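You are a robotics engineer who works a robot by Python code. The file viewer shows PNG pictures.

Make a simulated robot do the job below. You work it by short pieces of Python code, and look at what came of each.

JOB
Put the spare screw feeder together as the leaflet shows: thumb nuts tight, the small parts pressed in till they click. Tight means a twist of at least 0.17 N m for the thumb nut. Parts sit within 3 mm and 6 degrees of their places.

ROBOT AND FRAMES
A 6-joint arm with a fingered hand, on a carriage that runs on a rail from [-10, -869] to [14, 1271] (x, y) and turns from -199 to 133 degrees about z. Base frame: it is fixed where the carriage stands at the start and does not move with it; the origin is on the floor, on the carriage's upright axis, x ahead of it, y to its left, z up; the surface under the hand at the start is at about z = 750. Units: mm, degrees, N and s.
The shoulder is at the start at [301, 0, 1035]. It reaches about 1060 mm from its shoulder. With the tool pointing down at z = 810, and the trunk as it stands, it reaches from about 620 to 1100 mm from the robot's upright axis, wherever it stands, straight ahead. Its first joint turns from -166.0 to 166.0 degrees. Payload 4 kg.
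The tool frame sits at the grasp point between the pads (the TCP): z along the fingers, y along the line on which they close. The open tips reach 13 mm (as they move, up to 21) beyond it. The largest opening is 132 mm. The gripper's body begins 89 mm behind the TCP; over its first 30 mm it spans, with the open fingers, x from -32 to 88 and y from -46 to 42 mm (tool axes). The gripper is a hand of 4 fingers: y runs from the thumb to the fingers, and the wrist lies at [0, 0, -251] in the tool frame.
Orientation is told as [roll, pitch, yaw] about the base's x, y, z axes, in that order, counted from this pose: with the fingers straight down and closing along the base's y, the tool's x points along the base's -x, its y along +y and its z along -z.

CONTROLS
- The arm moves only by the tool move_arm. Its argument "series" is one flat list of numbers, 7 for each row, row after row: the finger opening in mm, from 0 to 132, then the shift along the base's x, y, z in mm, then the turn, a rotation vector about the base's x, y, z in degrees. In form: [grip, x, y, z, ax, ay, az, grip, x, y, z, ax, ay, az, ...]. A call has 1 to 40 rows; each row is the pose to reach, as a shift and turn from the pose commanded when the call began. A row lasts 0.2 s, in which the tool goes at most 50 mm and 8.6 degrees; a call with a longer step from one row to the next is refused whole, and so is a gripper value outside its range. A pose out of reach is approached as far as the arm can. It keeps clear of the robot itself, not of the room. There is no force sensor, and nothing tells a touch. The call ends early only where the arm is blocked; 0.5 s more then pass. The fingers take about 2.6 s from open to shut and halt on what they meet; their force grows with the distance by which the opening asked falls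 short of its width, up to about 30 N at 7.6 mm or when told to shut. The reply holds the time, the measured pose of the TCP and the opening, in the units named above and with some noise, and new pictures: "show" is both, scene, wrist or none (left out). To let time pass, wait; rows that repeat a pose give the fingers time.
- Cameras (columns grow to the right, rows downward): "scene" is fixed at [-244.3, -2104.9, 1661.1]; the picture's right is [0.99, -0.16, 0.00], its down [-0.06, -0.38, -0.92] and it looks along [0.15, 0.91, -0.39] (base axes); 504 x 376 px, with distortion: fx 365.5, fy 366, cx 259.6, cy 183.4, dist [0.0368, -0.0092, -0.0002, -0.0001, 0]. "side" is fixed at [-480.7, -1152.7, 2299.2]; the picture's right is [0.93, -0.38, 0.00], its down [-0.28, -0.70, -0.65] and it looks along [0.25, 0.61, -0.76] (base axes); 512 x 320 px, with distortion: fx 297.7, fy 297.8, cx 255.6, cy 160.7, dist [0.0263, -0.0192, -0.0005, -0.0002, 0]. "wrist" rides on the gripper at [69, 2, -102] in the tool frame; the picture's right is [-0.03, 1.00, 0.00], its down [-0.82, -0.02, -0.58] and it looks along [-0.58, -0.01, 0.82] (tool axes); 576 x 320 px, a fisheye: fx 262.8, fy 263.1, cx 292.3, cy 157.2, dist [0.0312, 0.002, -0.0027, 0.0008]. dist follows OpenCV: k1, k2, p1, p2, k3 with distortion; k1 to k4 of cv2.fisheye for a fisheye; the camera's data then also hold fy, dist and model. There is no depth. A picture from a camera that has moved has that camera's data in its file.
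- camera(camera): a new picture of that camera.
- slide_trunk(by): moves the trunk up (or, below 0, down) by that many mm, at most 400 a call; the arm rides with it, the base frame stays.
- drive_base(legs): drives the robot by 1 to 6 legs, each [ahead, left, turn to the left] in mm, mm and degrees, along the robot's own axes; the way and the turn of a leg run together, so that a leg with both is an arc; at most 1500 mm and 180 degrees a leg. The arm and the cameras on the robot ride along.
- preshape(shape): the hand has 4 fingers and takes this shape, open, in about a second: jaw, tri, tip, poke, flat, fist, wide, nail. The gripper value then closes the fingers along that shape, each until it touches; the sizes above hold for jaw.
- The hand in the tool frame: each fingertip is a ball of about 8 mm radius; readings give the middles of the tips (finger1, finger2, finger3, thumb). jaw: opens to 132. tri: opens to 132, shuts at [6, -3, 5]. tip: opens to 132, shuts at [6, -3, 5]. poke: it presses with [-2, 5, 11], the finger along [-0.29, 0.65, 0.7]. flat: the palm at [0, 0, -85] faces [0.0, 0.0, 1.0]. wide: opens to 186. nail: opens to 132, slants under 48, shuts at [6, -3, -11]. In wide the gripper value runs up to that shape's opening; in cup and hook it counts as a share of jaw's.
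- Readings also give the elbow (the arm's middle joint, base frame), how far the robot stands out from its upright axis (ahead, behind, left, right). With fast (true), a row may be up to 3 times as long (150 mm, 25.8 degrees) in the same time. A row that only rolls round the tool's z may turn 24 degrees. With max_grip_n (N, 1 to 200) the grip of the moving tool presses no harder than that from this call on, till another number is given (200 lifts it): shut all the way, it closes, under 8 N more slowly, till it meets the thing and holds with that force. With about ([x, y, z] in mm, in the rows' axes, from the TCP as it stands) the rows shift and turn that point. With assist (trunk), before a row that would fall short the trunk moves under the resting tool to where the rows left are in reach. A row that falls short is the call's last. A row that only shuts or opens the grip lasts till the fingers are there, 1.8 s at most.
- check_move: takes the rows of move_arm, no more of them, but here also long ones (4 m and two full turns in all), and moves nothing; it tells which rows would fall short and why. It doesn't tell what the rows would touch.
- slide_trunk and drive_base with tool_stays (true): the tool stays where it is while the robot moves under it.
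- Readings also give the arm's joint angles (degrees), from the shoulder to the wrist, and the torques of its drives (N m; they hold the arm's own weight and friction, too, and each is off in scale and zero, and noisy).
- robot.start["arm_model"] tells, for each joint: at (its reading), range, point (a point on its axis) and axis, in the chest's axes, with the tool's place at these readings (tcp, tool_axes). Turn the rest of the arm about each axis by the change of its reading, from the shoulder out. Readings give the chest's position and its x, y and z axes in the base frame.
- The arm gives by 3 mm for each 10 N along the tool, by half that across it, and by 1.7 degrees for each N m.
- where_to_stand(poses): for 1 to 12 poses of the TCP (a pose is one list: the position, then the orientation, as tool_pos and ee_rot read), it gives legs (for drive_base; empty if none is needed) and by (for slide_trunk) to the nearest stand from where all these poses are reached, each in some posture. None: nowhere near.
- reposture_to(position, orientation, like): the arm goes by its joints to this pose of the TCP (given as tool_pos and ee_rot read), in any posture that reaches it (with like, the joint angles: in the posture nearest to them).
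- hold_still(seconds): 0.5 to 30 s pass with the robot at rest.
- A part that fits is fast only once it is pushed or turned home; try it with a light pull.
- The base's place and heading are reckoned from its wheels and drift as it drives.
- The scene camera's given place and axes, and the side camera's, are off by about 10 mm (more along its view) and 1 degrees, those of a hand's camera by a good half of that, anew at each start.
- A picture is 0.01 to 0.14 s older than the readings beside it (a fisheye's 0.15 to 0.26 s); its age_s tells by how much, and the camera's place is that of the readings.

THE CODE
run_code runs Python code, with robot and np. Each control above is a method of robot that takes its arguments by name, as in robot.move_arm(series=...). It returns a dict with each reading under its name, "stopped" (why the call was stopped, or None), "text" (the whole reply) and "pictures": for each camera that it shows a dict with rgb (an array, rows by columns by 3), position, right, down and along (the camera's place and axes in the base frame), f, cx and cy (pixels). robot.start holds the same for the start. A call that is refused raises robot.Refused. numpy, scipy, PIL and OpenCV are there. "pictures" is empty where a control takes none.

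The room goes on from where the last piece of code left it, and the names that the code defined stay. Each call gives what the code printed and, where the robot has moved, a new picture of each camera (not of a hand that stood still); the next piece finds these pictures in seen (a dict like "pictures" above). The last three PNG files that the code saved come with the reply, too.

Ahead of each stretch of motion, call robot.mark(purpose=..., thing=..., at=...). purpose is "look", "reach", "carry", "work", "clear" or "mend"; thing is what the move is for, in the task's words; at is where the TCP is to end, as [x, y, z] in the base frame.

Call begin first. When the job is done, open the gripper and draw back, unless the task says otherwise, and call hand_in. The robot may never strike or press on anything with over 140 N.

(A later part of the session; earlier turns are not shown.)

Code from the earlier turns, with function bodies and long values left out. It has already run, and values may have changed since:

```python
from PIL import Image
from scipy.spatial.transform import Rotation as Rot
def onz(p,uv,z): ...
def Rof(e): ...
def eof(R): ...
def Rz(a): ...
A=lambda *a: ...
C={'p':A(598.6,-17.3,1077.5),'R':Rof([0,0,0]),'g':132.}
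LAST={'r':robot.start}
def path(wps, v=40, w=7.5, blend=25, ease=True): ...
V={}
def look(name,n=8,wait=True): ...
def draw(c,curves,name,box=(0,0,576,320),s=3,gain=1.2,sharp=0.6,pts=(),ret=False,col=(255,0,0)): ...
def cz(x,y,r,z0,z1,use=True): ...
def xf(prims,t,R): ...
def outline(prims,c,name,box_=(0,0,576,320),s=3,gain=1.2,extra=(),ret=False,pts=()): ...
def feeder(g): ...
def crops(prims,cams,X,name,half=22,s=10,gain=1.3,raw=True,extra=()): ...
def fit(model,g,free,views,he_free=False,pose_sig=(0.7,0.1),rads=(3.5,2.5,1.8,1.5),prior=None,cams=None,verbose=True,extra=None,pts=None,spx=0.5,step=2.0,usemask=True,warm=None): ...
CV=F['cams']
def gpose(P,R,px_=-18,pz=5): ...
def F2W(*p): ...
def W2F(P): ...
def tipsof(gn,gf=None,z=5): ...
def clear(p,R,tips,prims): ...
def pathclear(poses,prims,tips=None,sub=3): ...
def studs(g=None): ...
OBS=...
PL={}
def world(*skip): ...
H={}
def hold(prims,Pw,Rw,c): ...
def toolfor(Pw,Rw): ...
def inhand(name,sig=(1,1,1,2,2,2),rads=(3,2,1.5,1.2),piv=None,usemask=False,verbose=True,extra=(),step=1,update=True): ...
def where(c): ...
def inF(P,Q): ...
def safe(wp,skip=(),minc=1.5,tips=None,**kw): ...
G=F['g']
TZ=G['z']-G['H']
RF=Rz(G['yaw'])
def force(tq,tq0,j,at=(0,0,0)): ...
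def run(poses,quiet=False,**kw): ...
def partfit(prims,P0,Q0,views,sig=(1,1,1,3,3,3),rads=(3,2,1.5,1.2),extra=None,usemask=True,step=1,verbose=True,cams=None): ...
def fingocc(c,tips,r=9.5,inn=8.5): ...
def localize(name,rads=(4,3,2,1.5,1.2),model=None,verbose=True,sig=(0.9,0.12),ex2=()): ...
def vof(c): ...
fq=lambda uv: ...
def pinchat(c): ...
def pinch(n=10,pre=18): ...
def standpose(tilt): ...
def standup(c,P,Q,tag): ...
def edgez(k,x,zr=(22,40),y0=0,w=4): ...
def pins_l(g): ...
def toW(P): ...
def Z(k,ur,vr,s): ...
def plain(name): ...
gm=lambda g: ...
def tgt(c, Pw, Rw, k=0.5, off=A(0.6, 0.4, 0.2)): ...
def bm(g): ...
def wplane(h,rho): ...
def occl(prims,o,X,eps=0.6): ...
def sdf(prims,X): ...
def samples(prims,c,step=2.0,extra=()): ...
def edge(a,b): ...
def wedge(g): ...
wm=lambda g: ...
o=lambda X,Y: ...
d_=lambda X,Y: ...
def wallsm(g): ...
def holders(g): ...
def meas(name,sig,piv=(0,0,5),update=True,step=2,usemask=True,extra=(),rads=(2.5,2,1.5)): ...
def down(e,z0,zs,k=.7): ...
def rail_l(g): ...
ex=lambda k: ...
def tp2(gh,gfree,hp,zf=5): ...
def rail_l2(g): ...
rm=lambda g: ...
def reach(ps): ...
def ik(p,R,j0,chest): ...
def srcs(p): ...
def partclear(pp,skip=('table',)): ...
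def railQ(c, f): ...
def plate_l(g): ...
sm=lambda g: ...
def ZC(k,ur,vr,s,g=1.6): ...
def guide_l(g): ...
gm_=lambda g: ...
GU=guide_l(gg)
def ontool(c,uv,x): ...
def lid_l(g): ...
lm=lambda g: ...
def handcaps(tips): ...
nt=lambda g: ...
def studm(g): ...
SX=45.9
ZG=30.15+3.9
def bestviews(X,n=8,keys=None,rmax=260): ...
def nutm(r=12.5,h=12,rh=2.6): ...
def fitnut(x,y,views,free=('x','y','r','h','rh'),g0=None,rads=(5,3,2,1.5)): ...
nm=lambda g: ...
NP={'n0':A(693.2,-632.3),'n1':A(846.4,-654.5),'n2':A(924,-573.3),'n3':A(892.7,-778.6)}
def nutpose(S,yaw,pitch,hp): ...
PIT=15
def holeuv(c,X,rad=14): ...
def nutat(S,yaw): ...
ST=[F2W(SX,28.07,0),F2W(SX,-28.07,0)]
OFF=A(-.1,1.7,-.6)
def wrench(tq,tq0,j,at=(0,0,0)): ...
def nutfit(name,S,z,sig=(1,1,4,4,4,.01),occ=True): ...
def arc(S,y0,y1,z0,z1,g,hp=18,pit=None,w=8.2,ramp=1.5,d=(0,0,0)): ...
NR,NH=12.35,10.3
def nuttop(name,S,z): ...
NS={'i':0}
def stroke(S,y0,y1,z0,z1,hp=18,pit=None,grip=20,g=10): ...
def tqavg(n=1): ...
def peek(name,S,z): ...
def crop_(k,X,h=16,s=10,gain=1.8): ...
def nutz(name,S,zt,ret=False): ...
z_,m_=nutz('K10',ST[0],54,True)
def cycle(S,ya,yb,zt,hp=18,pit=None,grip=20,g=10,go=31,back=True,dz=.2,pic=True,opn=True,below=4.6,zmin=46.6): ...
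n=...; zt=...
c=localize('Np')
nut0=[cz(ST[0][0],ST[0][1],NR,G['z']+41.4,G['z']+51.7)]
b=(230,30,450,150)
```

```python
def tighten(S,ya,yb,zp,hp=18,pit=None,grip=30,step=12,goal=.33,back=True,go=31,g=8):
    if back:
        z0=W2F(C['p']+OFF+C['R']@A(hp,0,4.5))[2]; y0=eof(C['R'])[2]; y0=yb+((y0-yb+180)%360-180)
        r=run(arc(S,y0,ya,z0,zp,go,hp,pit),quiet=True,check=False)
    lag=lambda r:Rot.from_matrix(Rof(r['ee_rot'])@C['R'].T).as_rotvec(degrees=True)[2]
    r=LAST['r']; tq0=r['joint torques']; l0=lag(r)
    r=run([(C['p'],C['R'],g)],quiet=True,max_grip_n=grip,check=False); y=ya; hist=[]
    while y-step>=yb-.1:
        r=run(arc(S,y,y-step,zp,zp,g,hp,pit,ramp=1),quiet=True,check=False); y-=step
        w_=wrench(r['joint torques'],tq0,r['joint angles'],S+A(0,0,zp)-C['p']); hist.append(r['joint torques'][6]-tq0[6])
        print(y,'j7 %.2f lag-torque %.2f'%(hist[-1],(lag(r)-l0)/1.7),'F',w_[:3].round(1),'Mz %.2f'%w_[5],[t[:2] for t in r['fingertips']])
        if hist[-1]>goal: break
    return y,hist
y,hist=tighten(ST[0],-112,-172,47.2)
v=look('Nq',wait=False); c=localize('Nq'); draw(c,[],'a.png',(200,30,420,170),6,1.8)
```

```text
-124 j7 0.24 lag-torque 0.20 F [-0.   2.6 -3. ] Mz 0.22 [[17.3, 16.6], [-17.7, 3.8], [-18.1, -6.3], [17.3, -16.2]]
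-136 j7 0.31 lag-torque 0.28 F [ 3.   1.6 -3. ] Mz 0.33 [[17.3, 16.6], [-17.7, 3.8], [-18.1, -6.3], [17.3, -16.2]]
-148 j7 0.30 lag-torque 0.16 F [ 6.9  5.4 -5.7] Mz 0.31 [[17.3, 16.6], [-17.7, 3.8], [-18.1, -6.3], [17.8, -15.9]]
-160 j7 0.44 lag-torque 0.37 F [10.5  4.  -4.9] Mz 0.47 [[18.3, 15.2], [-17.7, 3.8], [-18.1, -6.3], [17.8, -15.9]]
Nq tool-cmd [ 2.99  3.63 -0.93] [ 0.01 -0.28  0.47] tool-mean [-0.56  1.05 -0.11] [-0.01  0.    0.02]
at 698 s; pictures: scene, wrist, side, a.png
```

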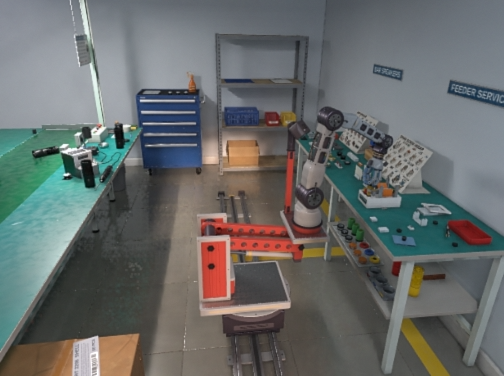

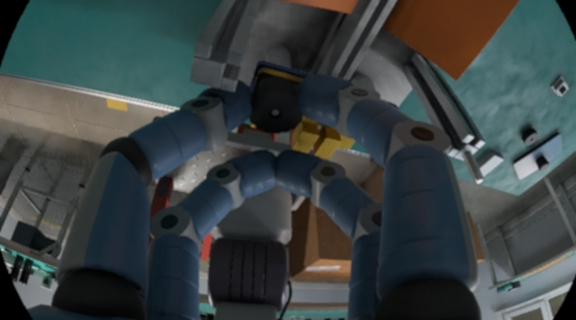

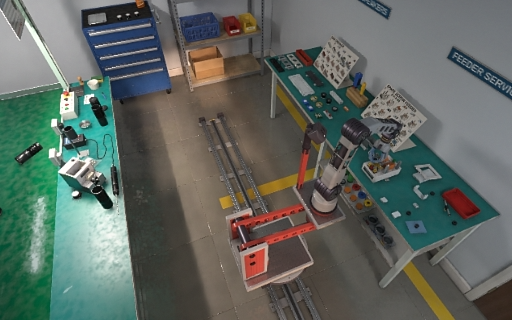

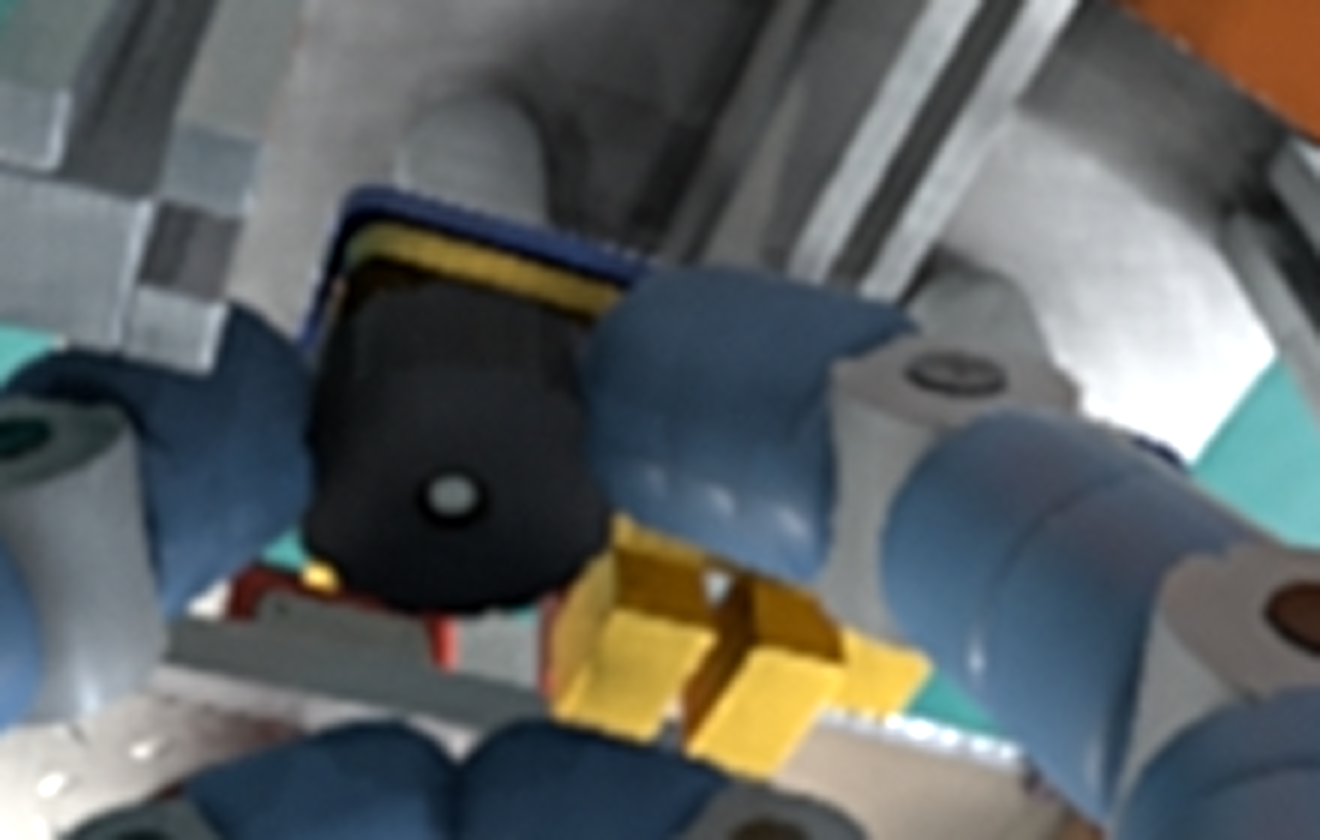

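```python
robot.mark(purpose='clear',thing='thumb nut',at=list(C['p']+A(0,0,45)))
r=run([(C['p'],C['R'],31)],quiet=True)
PL['nutA']=[cz(ST[0][0],ST[0][1],NR,G['z']+41.2,G['z']+51.5),cz(ST[0][0],ST[0][1],6,G['z']+37.2,G['z']+41.2,False)]
PL['guide']=xf(GU,F2W(SX-.3,-.3,ZG),RF)
NHT=14.3
X0=A(693.6,-628,750.5+NHT)
for k in('Xb','Xc','Ud','Ug','Uh','Nd','Nk'):
    print(k,onz(CV[k],holeuv(CV[k],A(693.2,-632.3,761),rad=4),750.5+NHT))
```

```text
Xb [ 693.43 -627.18  764.8 ]
Xc [ 693.44 -627.74  764.8 ]
Ud [ 695.72 -610.37  764.8 ]
Ug [ 695.96 -610.13  764.8 ]
Uh [ 695.6  -611.25  764.8 ]
Nd [ 693.31 -604.51  764.8 ]
Nk [ 694.89 -601.03  764.8 ]
at 700 s; pictures: scene, wrist, side
```

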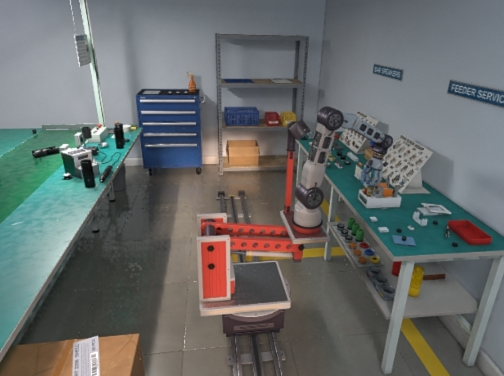

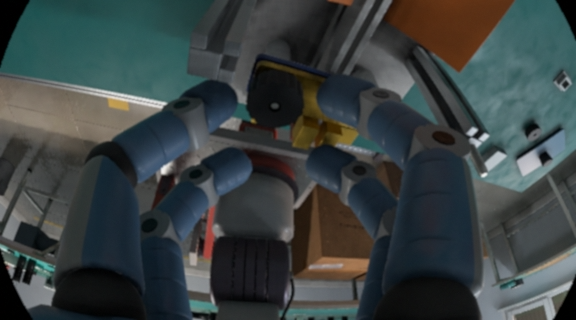

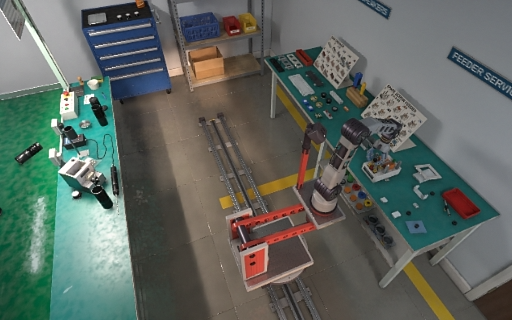

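```python
NP['n0']=A(693.5,-627); NP['n2']=A(922,-572); NP['n3']=A(890,-776.5)
NUT=[cz(0,0,NR,4,NHT),('c',A(0,0,NHT+.1),A(2.6,2.6,.11),np.eye(3),'top'),cz(0,0,6,0,4,False)]
for k in('n0','n2','n3'): OBS[k]=[cz(*NP[k],NR,TZ,TZ+NHT)]
S0=A(*NP['n0'],750.5+9.6)
print([(y_,float(np.round(clear(*nutpose(S0,y_,PIT,-18),tipsof(34),world('table','n0'))[0],1))) for y_ in range(-130,10,10)])
pg,Rg=nutpose(S0,-85,PIT,-18); p0=C['p']
wp=[(p0+A(0,0,22),None,None),(p0+A(-4,-4,58),Rof([0,-13,-152]),None),(A(690,-450,915),Rof([0,0,-118]),34),(pg+A(0,8,70),Rg,34),(pg+A(0,0,24)-OFF,Rg,34)]
ps=path(wp,v=42); print(pathclear(ps[1:],world('nutA')))
robot.mark(purpose='reach',thing='thumb nut',at=list(pg))
r=safe(wp,skip=('nutA','guide'),v=42,minc=1)
v,c=plain('Oa'); TQ=v['tq']
def findnut(name,xy,zb=750.5,rad=16):
    c=CV[name]; X=onz(c,holeuv(c,A(*xy[:2],zb+NHT),rad),zb+NHT); P0=X-A(0,0,NHT)
    P1,Q1=partfit(NUT,P0,np.eye(3),[name],sig=(1,1,.6,.1,.1,.01),usemask=False,extra=fingocc(c,V[name]['tips']),rads=(2.5,2,1.5)); print(P0,P1); return P1
Pn=findnut('Oa',NP['n0'])
outline(xf(NUT,Pn,np.eye(3)),c,'a.png',s=3,gain=1.5)
```

```text
[(-130, 7.0), (-120, 3.7), (-110, 1.5), (-100, 0.4), (-90, 2.9), (-80, 5.5), (-70, 2.9), (-60, 0.8), (-50, -0.5), (-40, -1.2), (-30, 3.3), (-20, 5.8), (-10, 6.5), (0, 5.4)]
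(np.float64(8.8), 'row', 3, 'of', 14, 'prim', array([ 714., -355.,  889.]), 'hand', array([18., 24.,  5.]))
clear (np.float64(8.7), 'row', 0, 'of', 15, 'prim', array([ 690., -297.,  842.]), 'hand', array([18., 24.,  5.]))
t 703.0 pos [693.3, -608.9, 792.6] rot [0.2, 15.3, -85.2] grip 32.0 stop None | cmd [ 692.2 -612.5  793.5] [  0.  15. -85.]
tx=-0.05(0.11) ty=0.13(0.21) tz=0.03(0.53) ax=-0.00(0.10) ay=0.00(0.10) az=-0.00(0.01)
   Oa 85 med 0.27 
[ 694.93 -626.53  750.5 ] [ 694.88 -626.4   750.53]
at 704 s; pictures: scene, wrist, side, a.png
```

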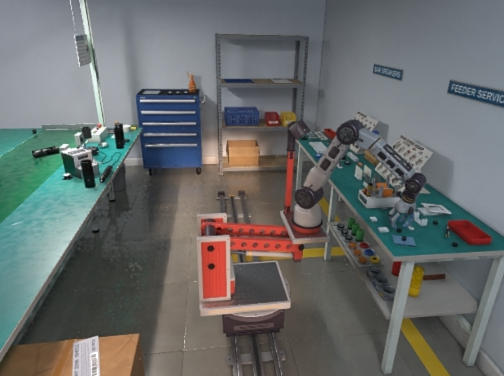

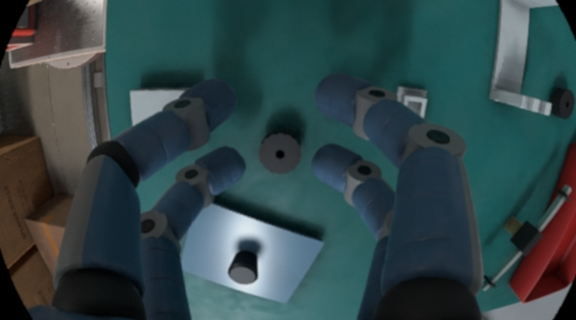

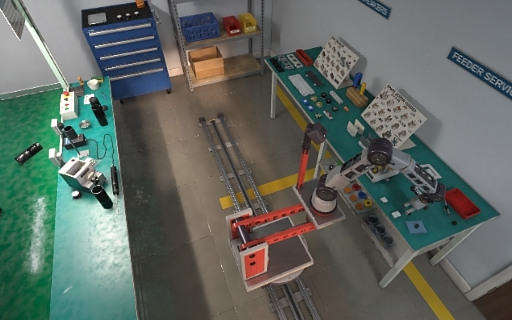

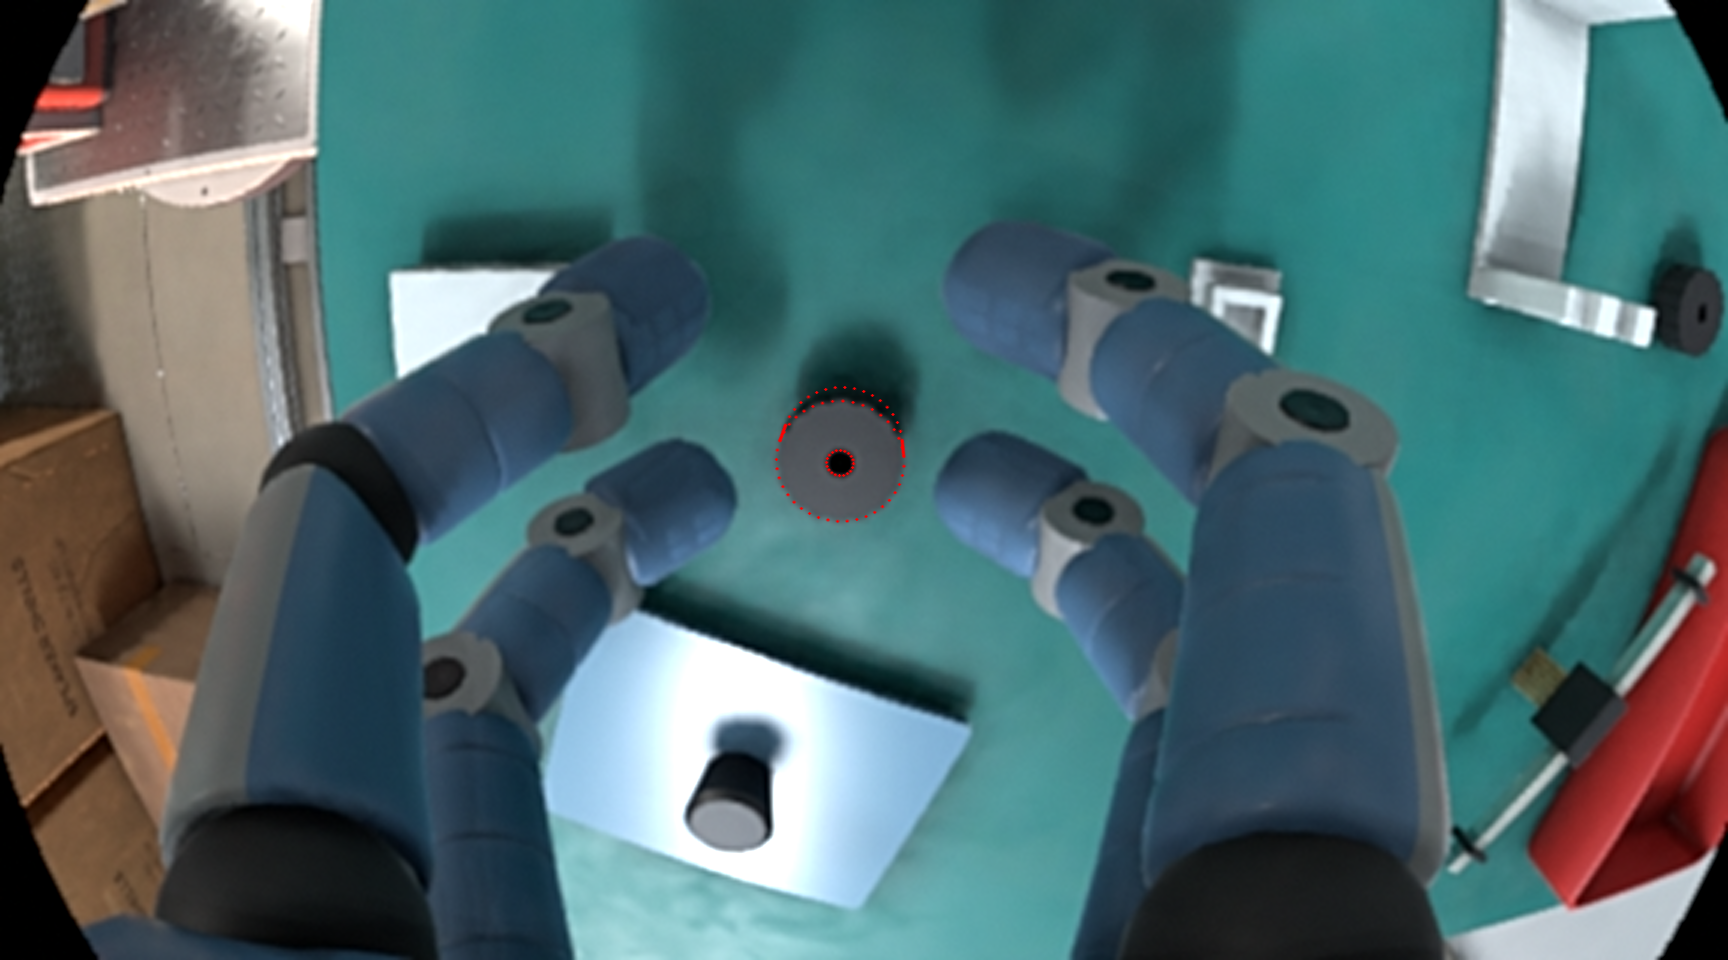

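```python
def cmdfor(c,p,R,k=.4):
    v=vof(c); return p-(k*(c['tp']-v['cp'])+(1-k)*OFF),R@c['tR'].T@v['cR']
print(c['tp']-v['cp'])
pg=gpose(Pn+A(0,0,9.2),Rg,-18,5); p,R=cmdfor(c,pg,Rg)
r=run(path([(p+A(0,0,10),R,33),(p,R,33)],v=12),quiet=True)
v,c=plain('Ob'); print(force(v['tq'],TQ,v['j'],(-18,0,5)), v['tips'])
Pn=findnut('Ob',Pn); e=(pinchat(c)-Pn)@Rz(95); print('pinch rel nut',e)
crops(xf(NUT,Pn,np.eye(3)),[c],Pn+A(0,0,10),'a.png',half=50,s=7,gain=1.6)
```

```text
[ 1.03  2.58 -0.96]
[-0.48  0.28  1.33] [[18.3, 23.8, 6.7], [-17.5, 24.3, 5.4], [-18.1, -25.9, 5.3], [18.6, -25.0, 6.0]]
tx=0.01(0.12) ty=0.18(0.23) tz=0.10(0.51) ax=-0.00(0.10) ay=0.00(0.10) az=-0.00(0.01)
   Ob 74 med 0.31 
[ 694.84 -626.74  750.5 ] [ 694.85 -626.56  750.6 ]
pinch rel nut [-0.9   0.16  9.9 ]
at 705 s; pictures: scene, wrist, side, a.png
```

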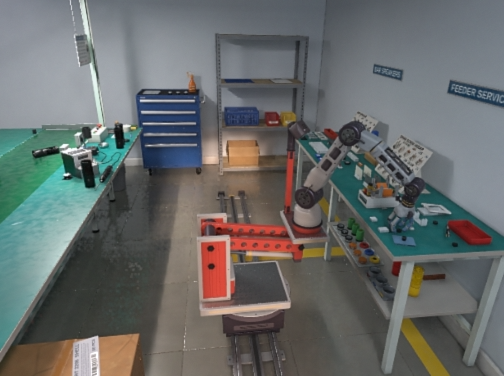

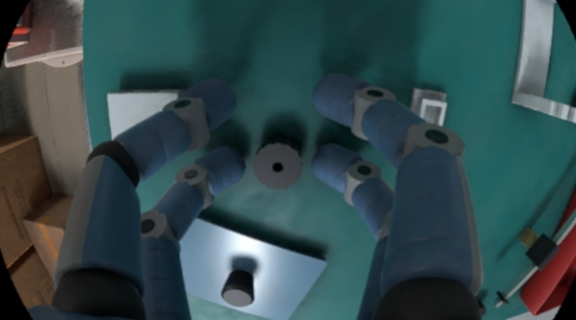

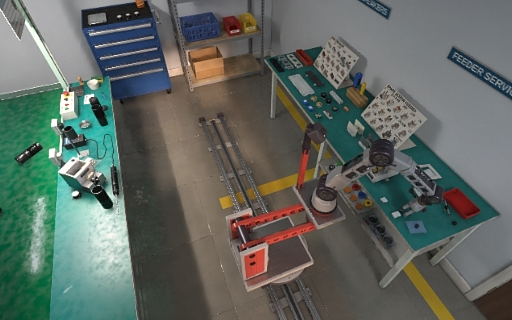

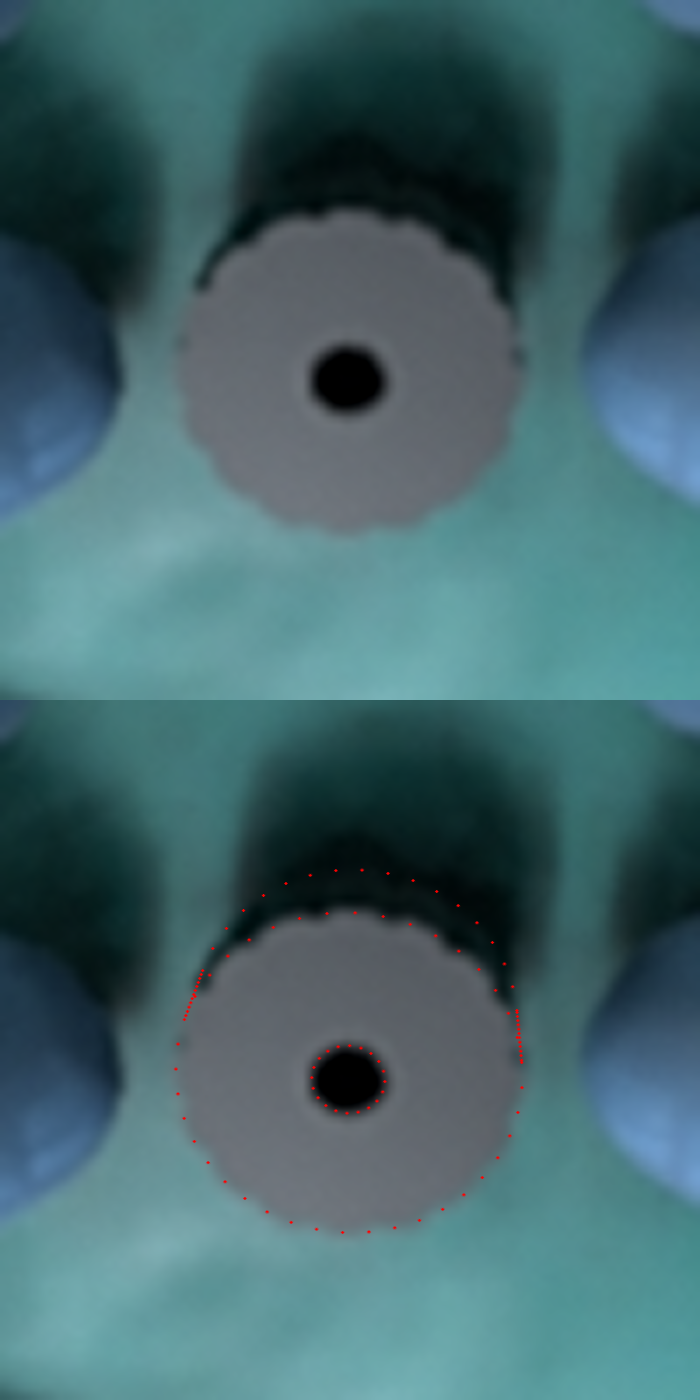

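```python
p=C['p']+Rz(95)@A(.7,0,-.5)
r=run([(p,C['R'],28),(p,C['R'],10)],max_grip_n=20)
v,c=plain('Oc'); print(v['tips'])
OBS.pop('n0'); hold(NUT,Pn+A(0,0,.3),Rz(95),c)
P1,Q1=inhand('Oc',sig=(1.5,1.5,.7,2,2,.01),piv=(-18,0,5),extra=fingocc(c,v['tips']),usemask=False)
print(P1,Q1[:,2],'pinch rel nut',(pinchat(c)-P1)@Q1, H['t'])
assert abs(v['tips'][1][1]-v['tips'][2][1])>30
hold(NUT,P1,Rz(95),c)
TF=[[18,5,.4],[-18,17,4.3],[-18,-17,4.3],[18,-5,.4]]
pw,Rw=nutat(ST[1]+A(0,0,51.5+8),-2)
wp=[(C['p']+A(0,0,20),None,None),(C['p']+A(-3,30,90),Rz(12)@C['R'],None),(A(672,-410,925),Rz(-20)@Rw,None),(pw+A(-10,-8,42),Rw,None),(pw-OFF,Rw,None)]
robot.mark(purpose='carry',thing='thumb nut',at=list(pw-A(0,0,18)))
r=safe(wp,skip=('table',),tips=TF,v=40)
v=look('Od'); TQ=v['tq']; c=localize('Od')
P1,Q1=inhand('Od',sig=(.6,.6,.6,2,4,.01),piv=(-18,0,5),extra=fingocc(c,v['tips']),usemask=False,update=False)
print(inF(P1,Q1), inF(*where(c)))
outline(xf(NUT,P1,Q1)+feeder(G)+PL['nutA']+PL['guide']+studs(),c,'a.png',s=3)
```

```text
t 711.0 pos [694.1, -609.1, 768.5] rot [0.0, 14.7, -85.3] grip 15.4 stop None | cmd [ 693.1 -611.7  769.5] [ -0.1  14.8 -84.8]
[[18.3, 3.7, -0.1], [-18.5, 17.7, 4.0], [-18.7, -16.9, 4.0], [17.9, -7.1, 1.7]]
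tx=0.44(0.56) ty=0.41(0.27) tz=0.08(0.61) ax=0.08(1.84) ay=-0.13(1.54) az=0.00(0.01)
   Oc 40 med 0.27 
[ 695.21 -626.11  750.93] [0. 0. 1.] pinch rel nut [-0.2   0.24  7.84] [-19.82   0.24  12.63]
clear (np.float64(9.2), 'row', 14, 'of', 15, 'prim', array([ 714., -355.,  889.]), 'hand', array([-18., -36., -16.]))
 part clear by row [35, 46, 74, 93, 106, 116, 123, 102, 79, 58, 33, 23, 21, 11, 9]
t 714.9 pos [673.6, -325.1, 887.0] rot [0.3, 14.6, -2.5] grip 15.4 stop None | cmd [ 674.  -326.2  887.4] [-0.1 14.7 -2.2]
Od tool-cmd [ 0.04  2.31 -0.91] [ 0.25 -0.18 -0.35] tool-mean [ 0.14  0.63 -0.23] [ 0.01  0.   -0.04]
tx=-0.33(0.36) ty=0.14(0.22) tz=0.08(0.46) ax=-0.10(1.70) ay=-1.25(1.98) az=-0.00(0.01)
   Od 38 med 0.24 
(array([ 46.56, -27.34,  59.08]), array([ -0.36,   1.42, 178.45])) (array([ 46.08, -27.48,  59.23]), array([ -0.26,   0.17, 178.48]))
at 715 s; pictures: scene, wrist, side, a.png
```

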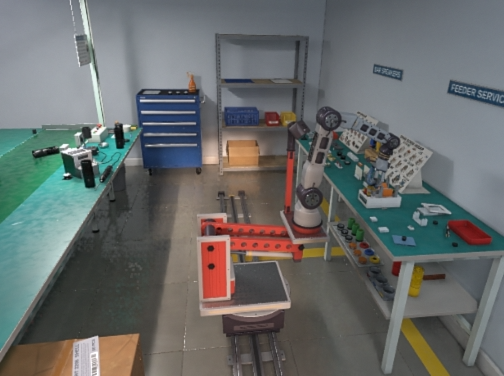

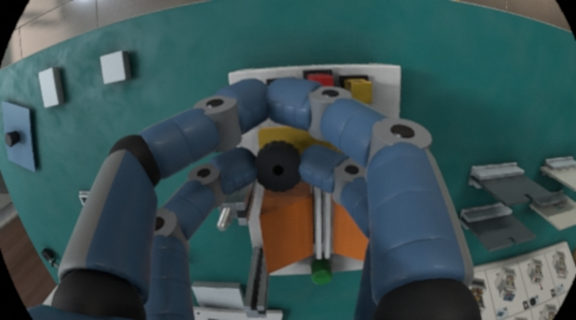

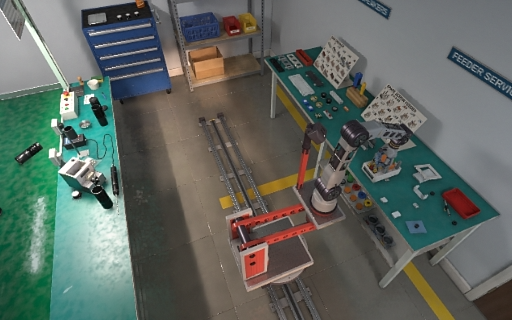

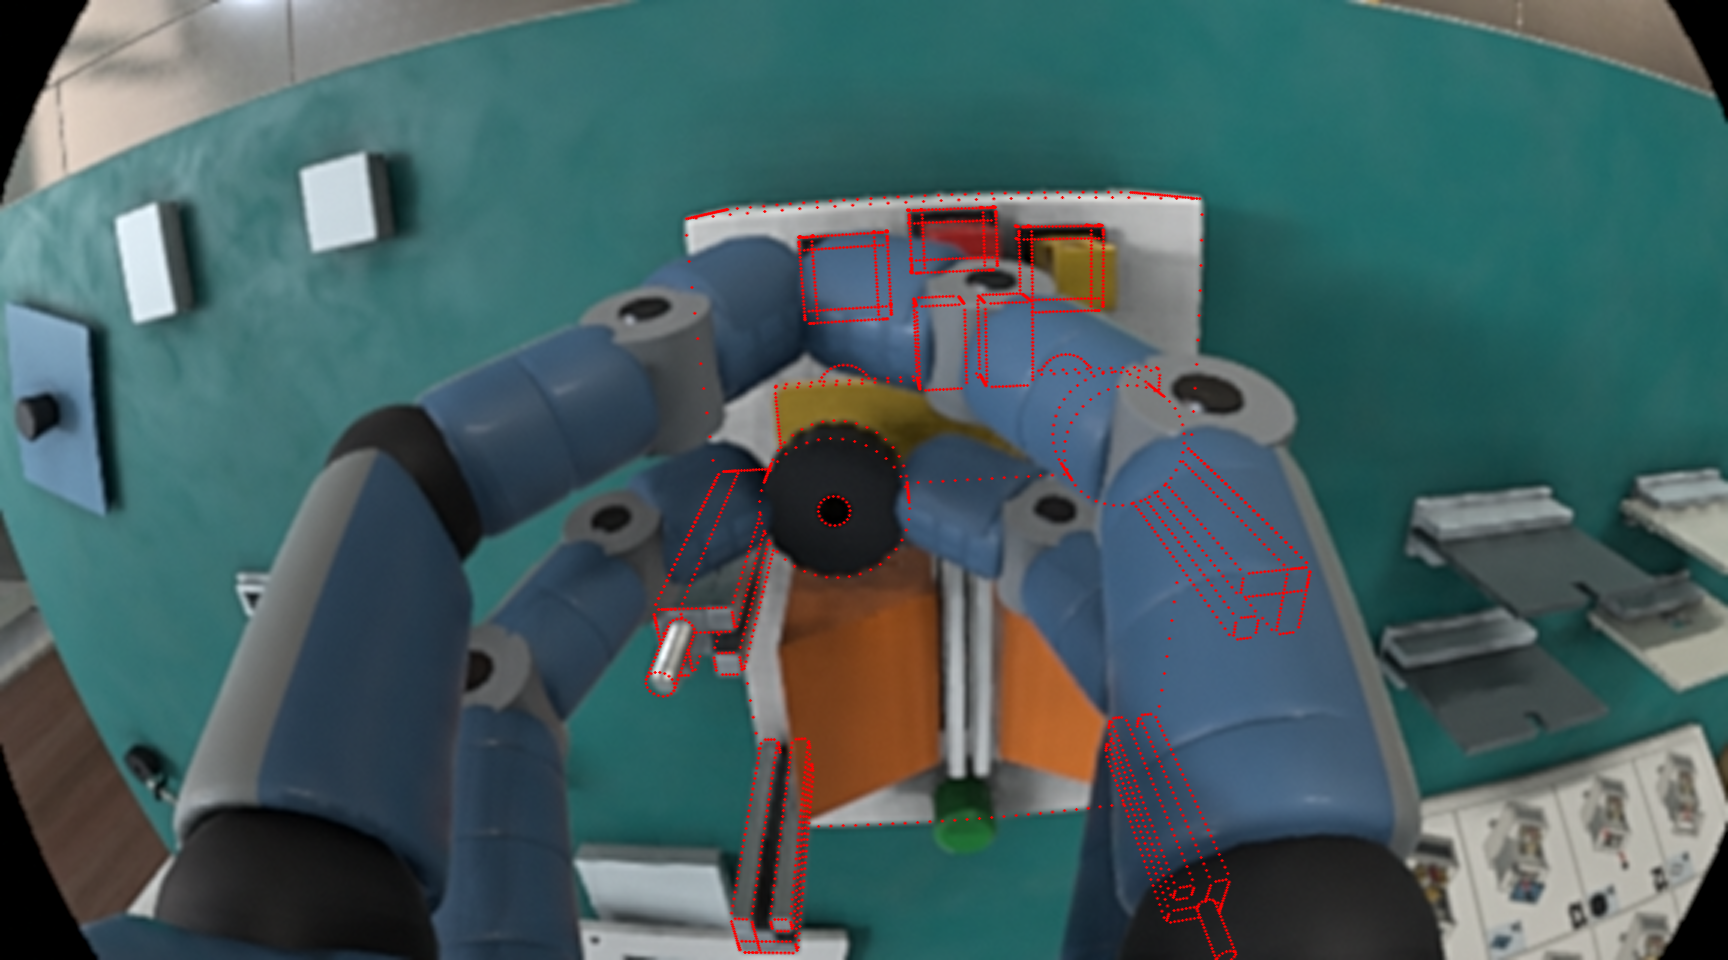

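```python
H['t']=H['t']+A(-.2,.07,0)
p,R=cmdfor(c,*toolfor(ST[1]+A(0,0,49.3),Rz(178)),k=.25); print(p-C['p'])
r=run([(p+A(0,0,z),R,10) for z in(8,5,2.5,.8,0)],quiet=True)
v,c,f=meas('Oe',(.6,.6,.6,2,8,.01),piv=(-18,0,5),update=False,step=1,usemask=False,extra=fingocc(c,v['tips']),rads=(3,2,1.5))
print(inF(*where(c)))
Image.fromarray(np.hstack([draw(CV[k],[],'',(228,120,328,220),8,3,ret=True) for k in('Od','Oe')])).save('a.png')
```

```text
[ -0.23  -0.22 -10.07]
Oe tool-cmd [-0.12  1.59 -0.47] [ 0.04  0.21 -0.21] tool-mean [ 0.06 -0.09 -0.31] [ 0.05  0.03 -0.08]
tx=-0.29(0.33) ty=0.07(0.15) tz=0.17(0.46) ax=-0.10(1.39) ay=-2.07(1.88) az=-0.00(0.01)
   Oe 50 med 0.19 
  part in F (array([ 46.25, -28.29,  49.16]), array([  0.14,   1.69, 178.94])) force [-0.07  0.22 -0.46]
(array([ 45.73, -28.36,  49.4 ]), array([  0.23,  -0.38, 178.96]))
at 717 s; pictures: scene, wrist, side, a.png
```

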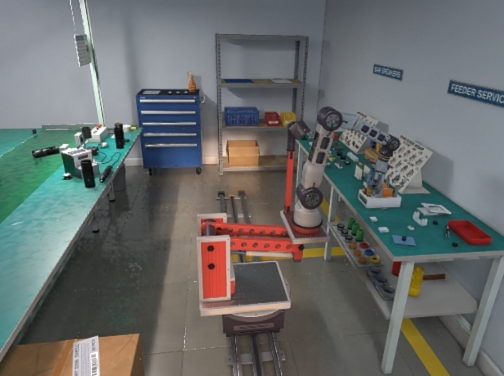

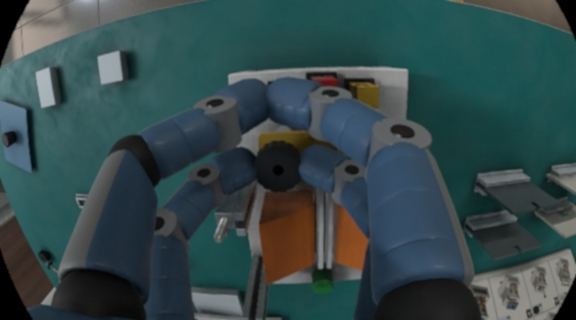

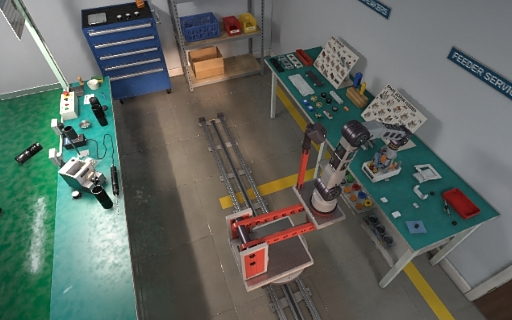

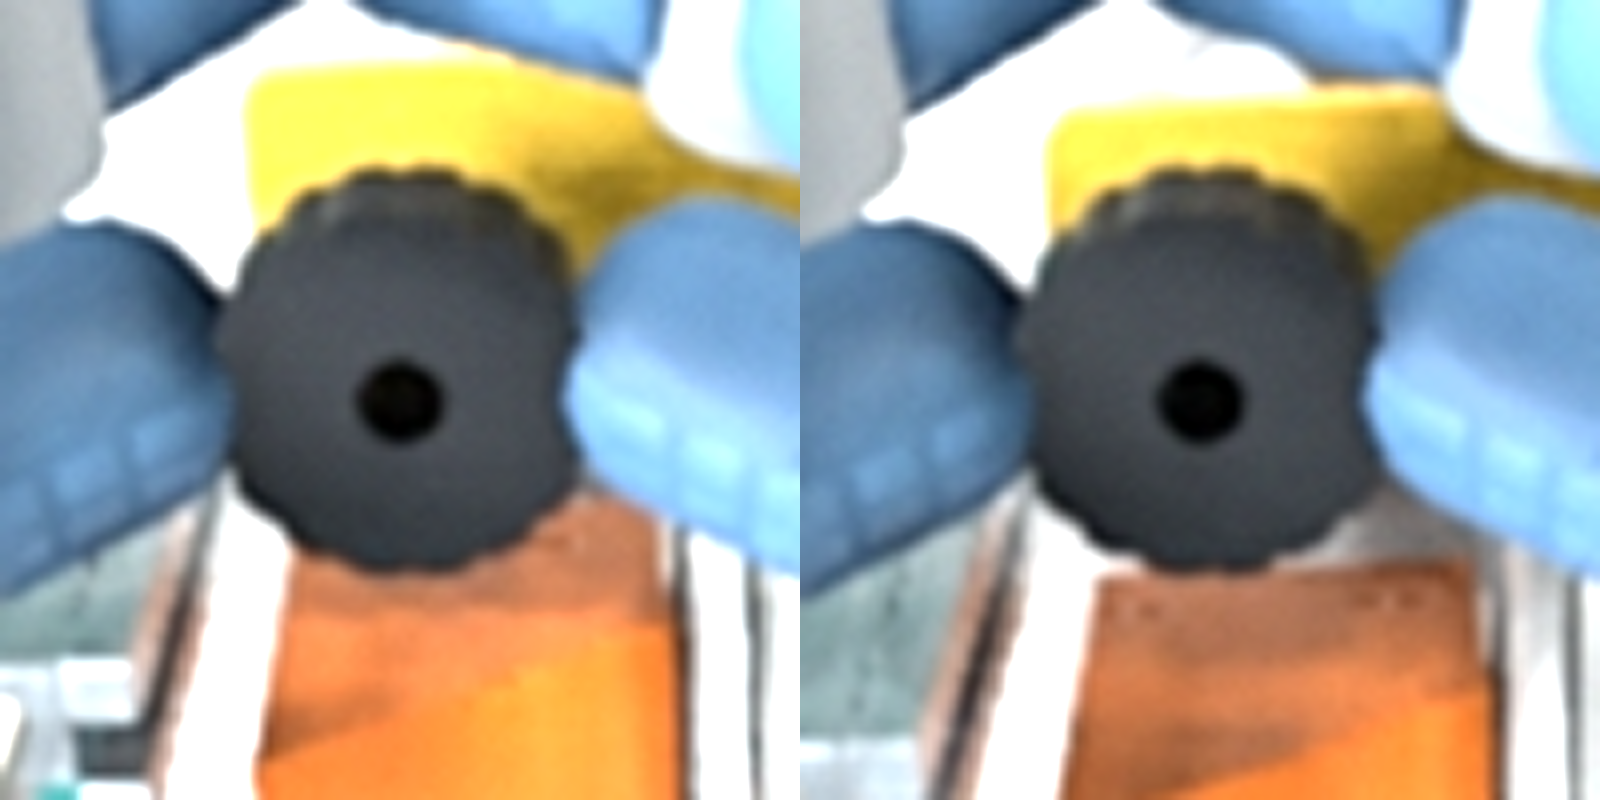

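```python
p=C['p']+RF@A(0,.2,0); R=C['R']
r=run([(p+A(0,0,z),R,10) for z in(-1.5,-3.5)],quiet=True)
v,c,f=meas('Of',(.6,.6,.6,2,8,.01),piv=(-18,0,5),update=False,step=1,usemask=False,extra=fingocc(c,v['tips']),rads=(3,2,1.5))
print(inF(*where(c)))
Image.fromarray(np.hstack([draw(CV[k],[],'',(228,120,328,220),8,3,ret=True) for k in('Oe','Of')])).save('a.png')
```

```text
Of tool-cmd [ 0.09  1.64 -0.83] [ 0.06  0.23 -0.19] tool-mean [-0.09  0.09 -0.37] [ 0.04  0.03 -0.06]
tx=-0.23(0.35) ty=0.08(0.21) tz=0.22(0.46) ax=-0.12(1.67) ay=-1.45(2.00) az=-0.00(0.01)
   Of 41 med 0.23 
  part in F (array([ 46.3 , -28.01,  45.27]), array([  0.1 ,   1.04, 178.96])) force [ 0.05  0.1  -0.31]
(array([ 45.93, -28.09,  45.54]), array([  0.21,  -0.41, 178.98]))
at 718 s; pictures: scene, wrist, side, a.png
```

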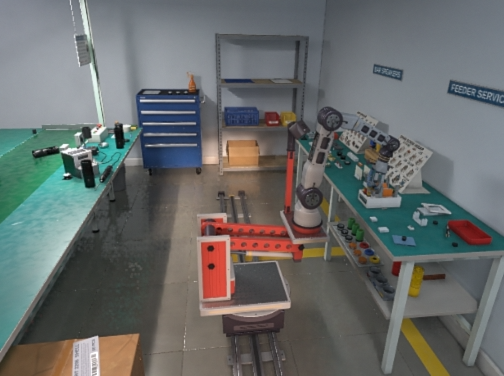

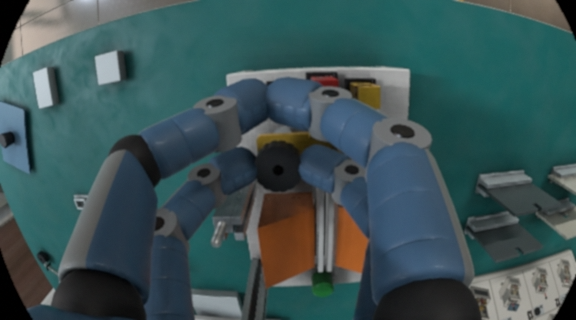

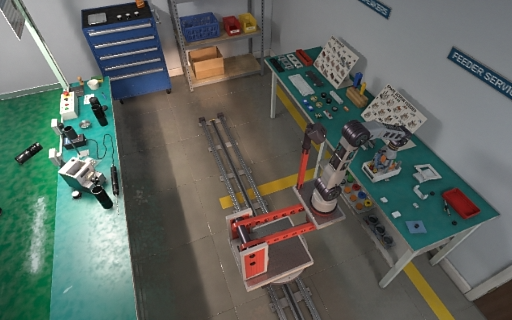

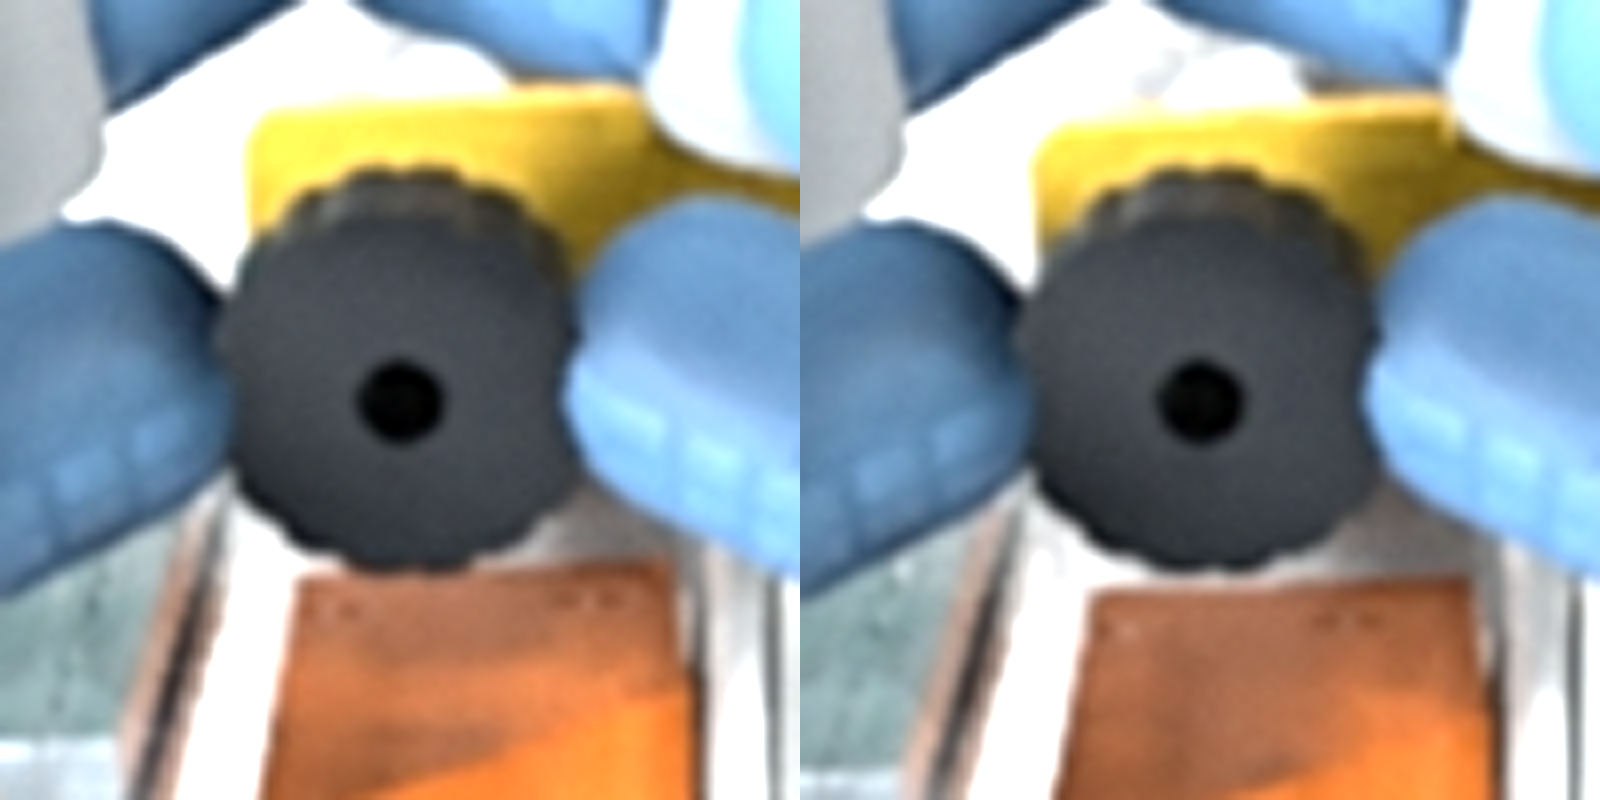

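```python
Wd=world('table')
for zp in(49,47):
    print(zp,[(y_,round(float(clear(*nutpose(ST[1]+A(0,0,zp),y_,PIT,-18),tipsof(31),Wd)[0]),1)) for y_ in (4,0,-4,-20,-40,-60,-70,-80,-86,-90,-94)])
p=C['p']; R=C['R']; zp=40.6+8.2
r=run([(p+A(0,0,z),R,10) for z in(-2,-4.6)],quiet=True)
print(force(r['joint torques'],TQ,r['joint angles'],(0,0,-20)))
robot.mark(purpose='work',thing='thumb nut',at=list(nutpose(ST[1]+A(0,0,47),-90,PIT,-18)[0]))
ps=arc(ST[1],-2,-90,zp,zp-.3,10,-18); print(ps[0][0]-C['p'],pathclear(ps,Wd,TF))
r=run(ps,quiet=True); tq1=r['joint torques']
r=run([(C['p'],C['R'],31)],quiet=True); H.clear()
v=look('Og',wait=False); c=localize('Og'); print(wrench(tq1,v['tq'],v['j'],ST[1]+A(0,0,zp)-C['p']),nuttop('Og',ST[1],55)); z_,m_=nutz('Og',ST[1],55,True); print(z_)
outline(m_+feeder(G)+PL['nutA']+PL['guide']+studs(),c,'a.png',s=3)
```

```text
49 [(4, -0.6), (0, -0.5), (-4, -0.0), (-20, 3.2), (-40, 1.2), (-60, -1.6), (-70, 0.3), (-80, 4.7), (-86, 4.6), (-90, 4.6), (-94, 3.7)]
47 [(4, -2.1), (0, -1.9), (-4, -1.4), (-20, 1.2), (-40, -0.5), (-60, -3.4), (-70, -1.1), (-80, 2.7), (-86, 2.6), (-90, 2.6), (-94, 2.6)]
[-1.44  0.26  2.21]
[ 0.01  0.91 -0.79] (np.float64(3.3), 'row', 12, 'of', 13, 'prim', array([ 722., -348.,  845.]), 'hand', array([-18.,  37., -20.]))
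Og tool-cmd [-0.38  1.07 -1.33] [-0.25 -0.12 -0.13] tool-mean [-0.85 -0.2  -0.28] [-0.06 -0.06 -0.11]
[-0.49  2.1   3.62  0.01  0.01  0.07] (np.float64(57.04701081930489), np.float64(0.12837007107888188))
54.99637814813438
at 723 s; pictures: scene, wrist, side, a.png
```

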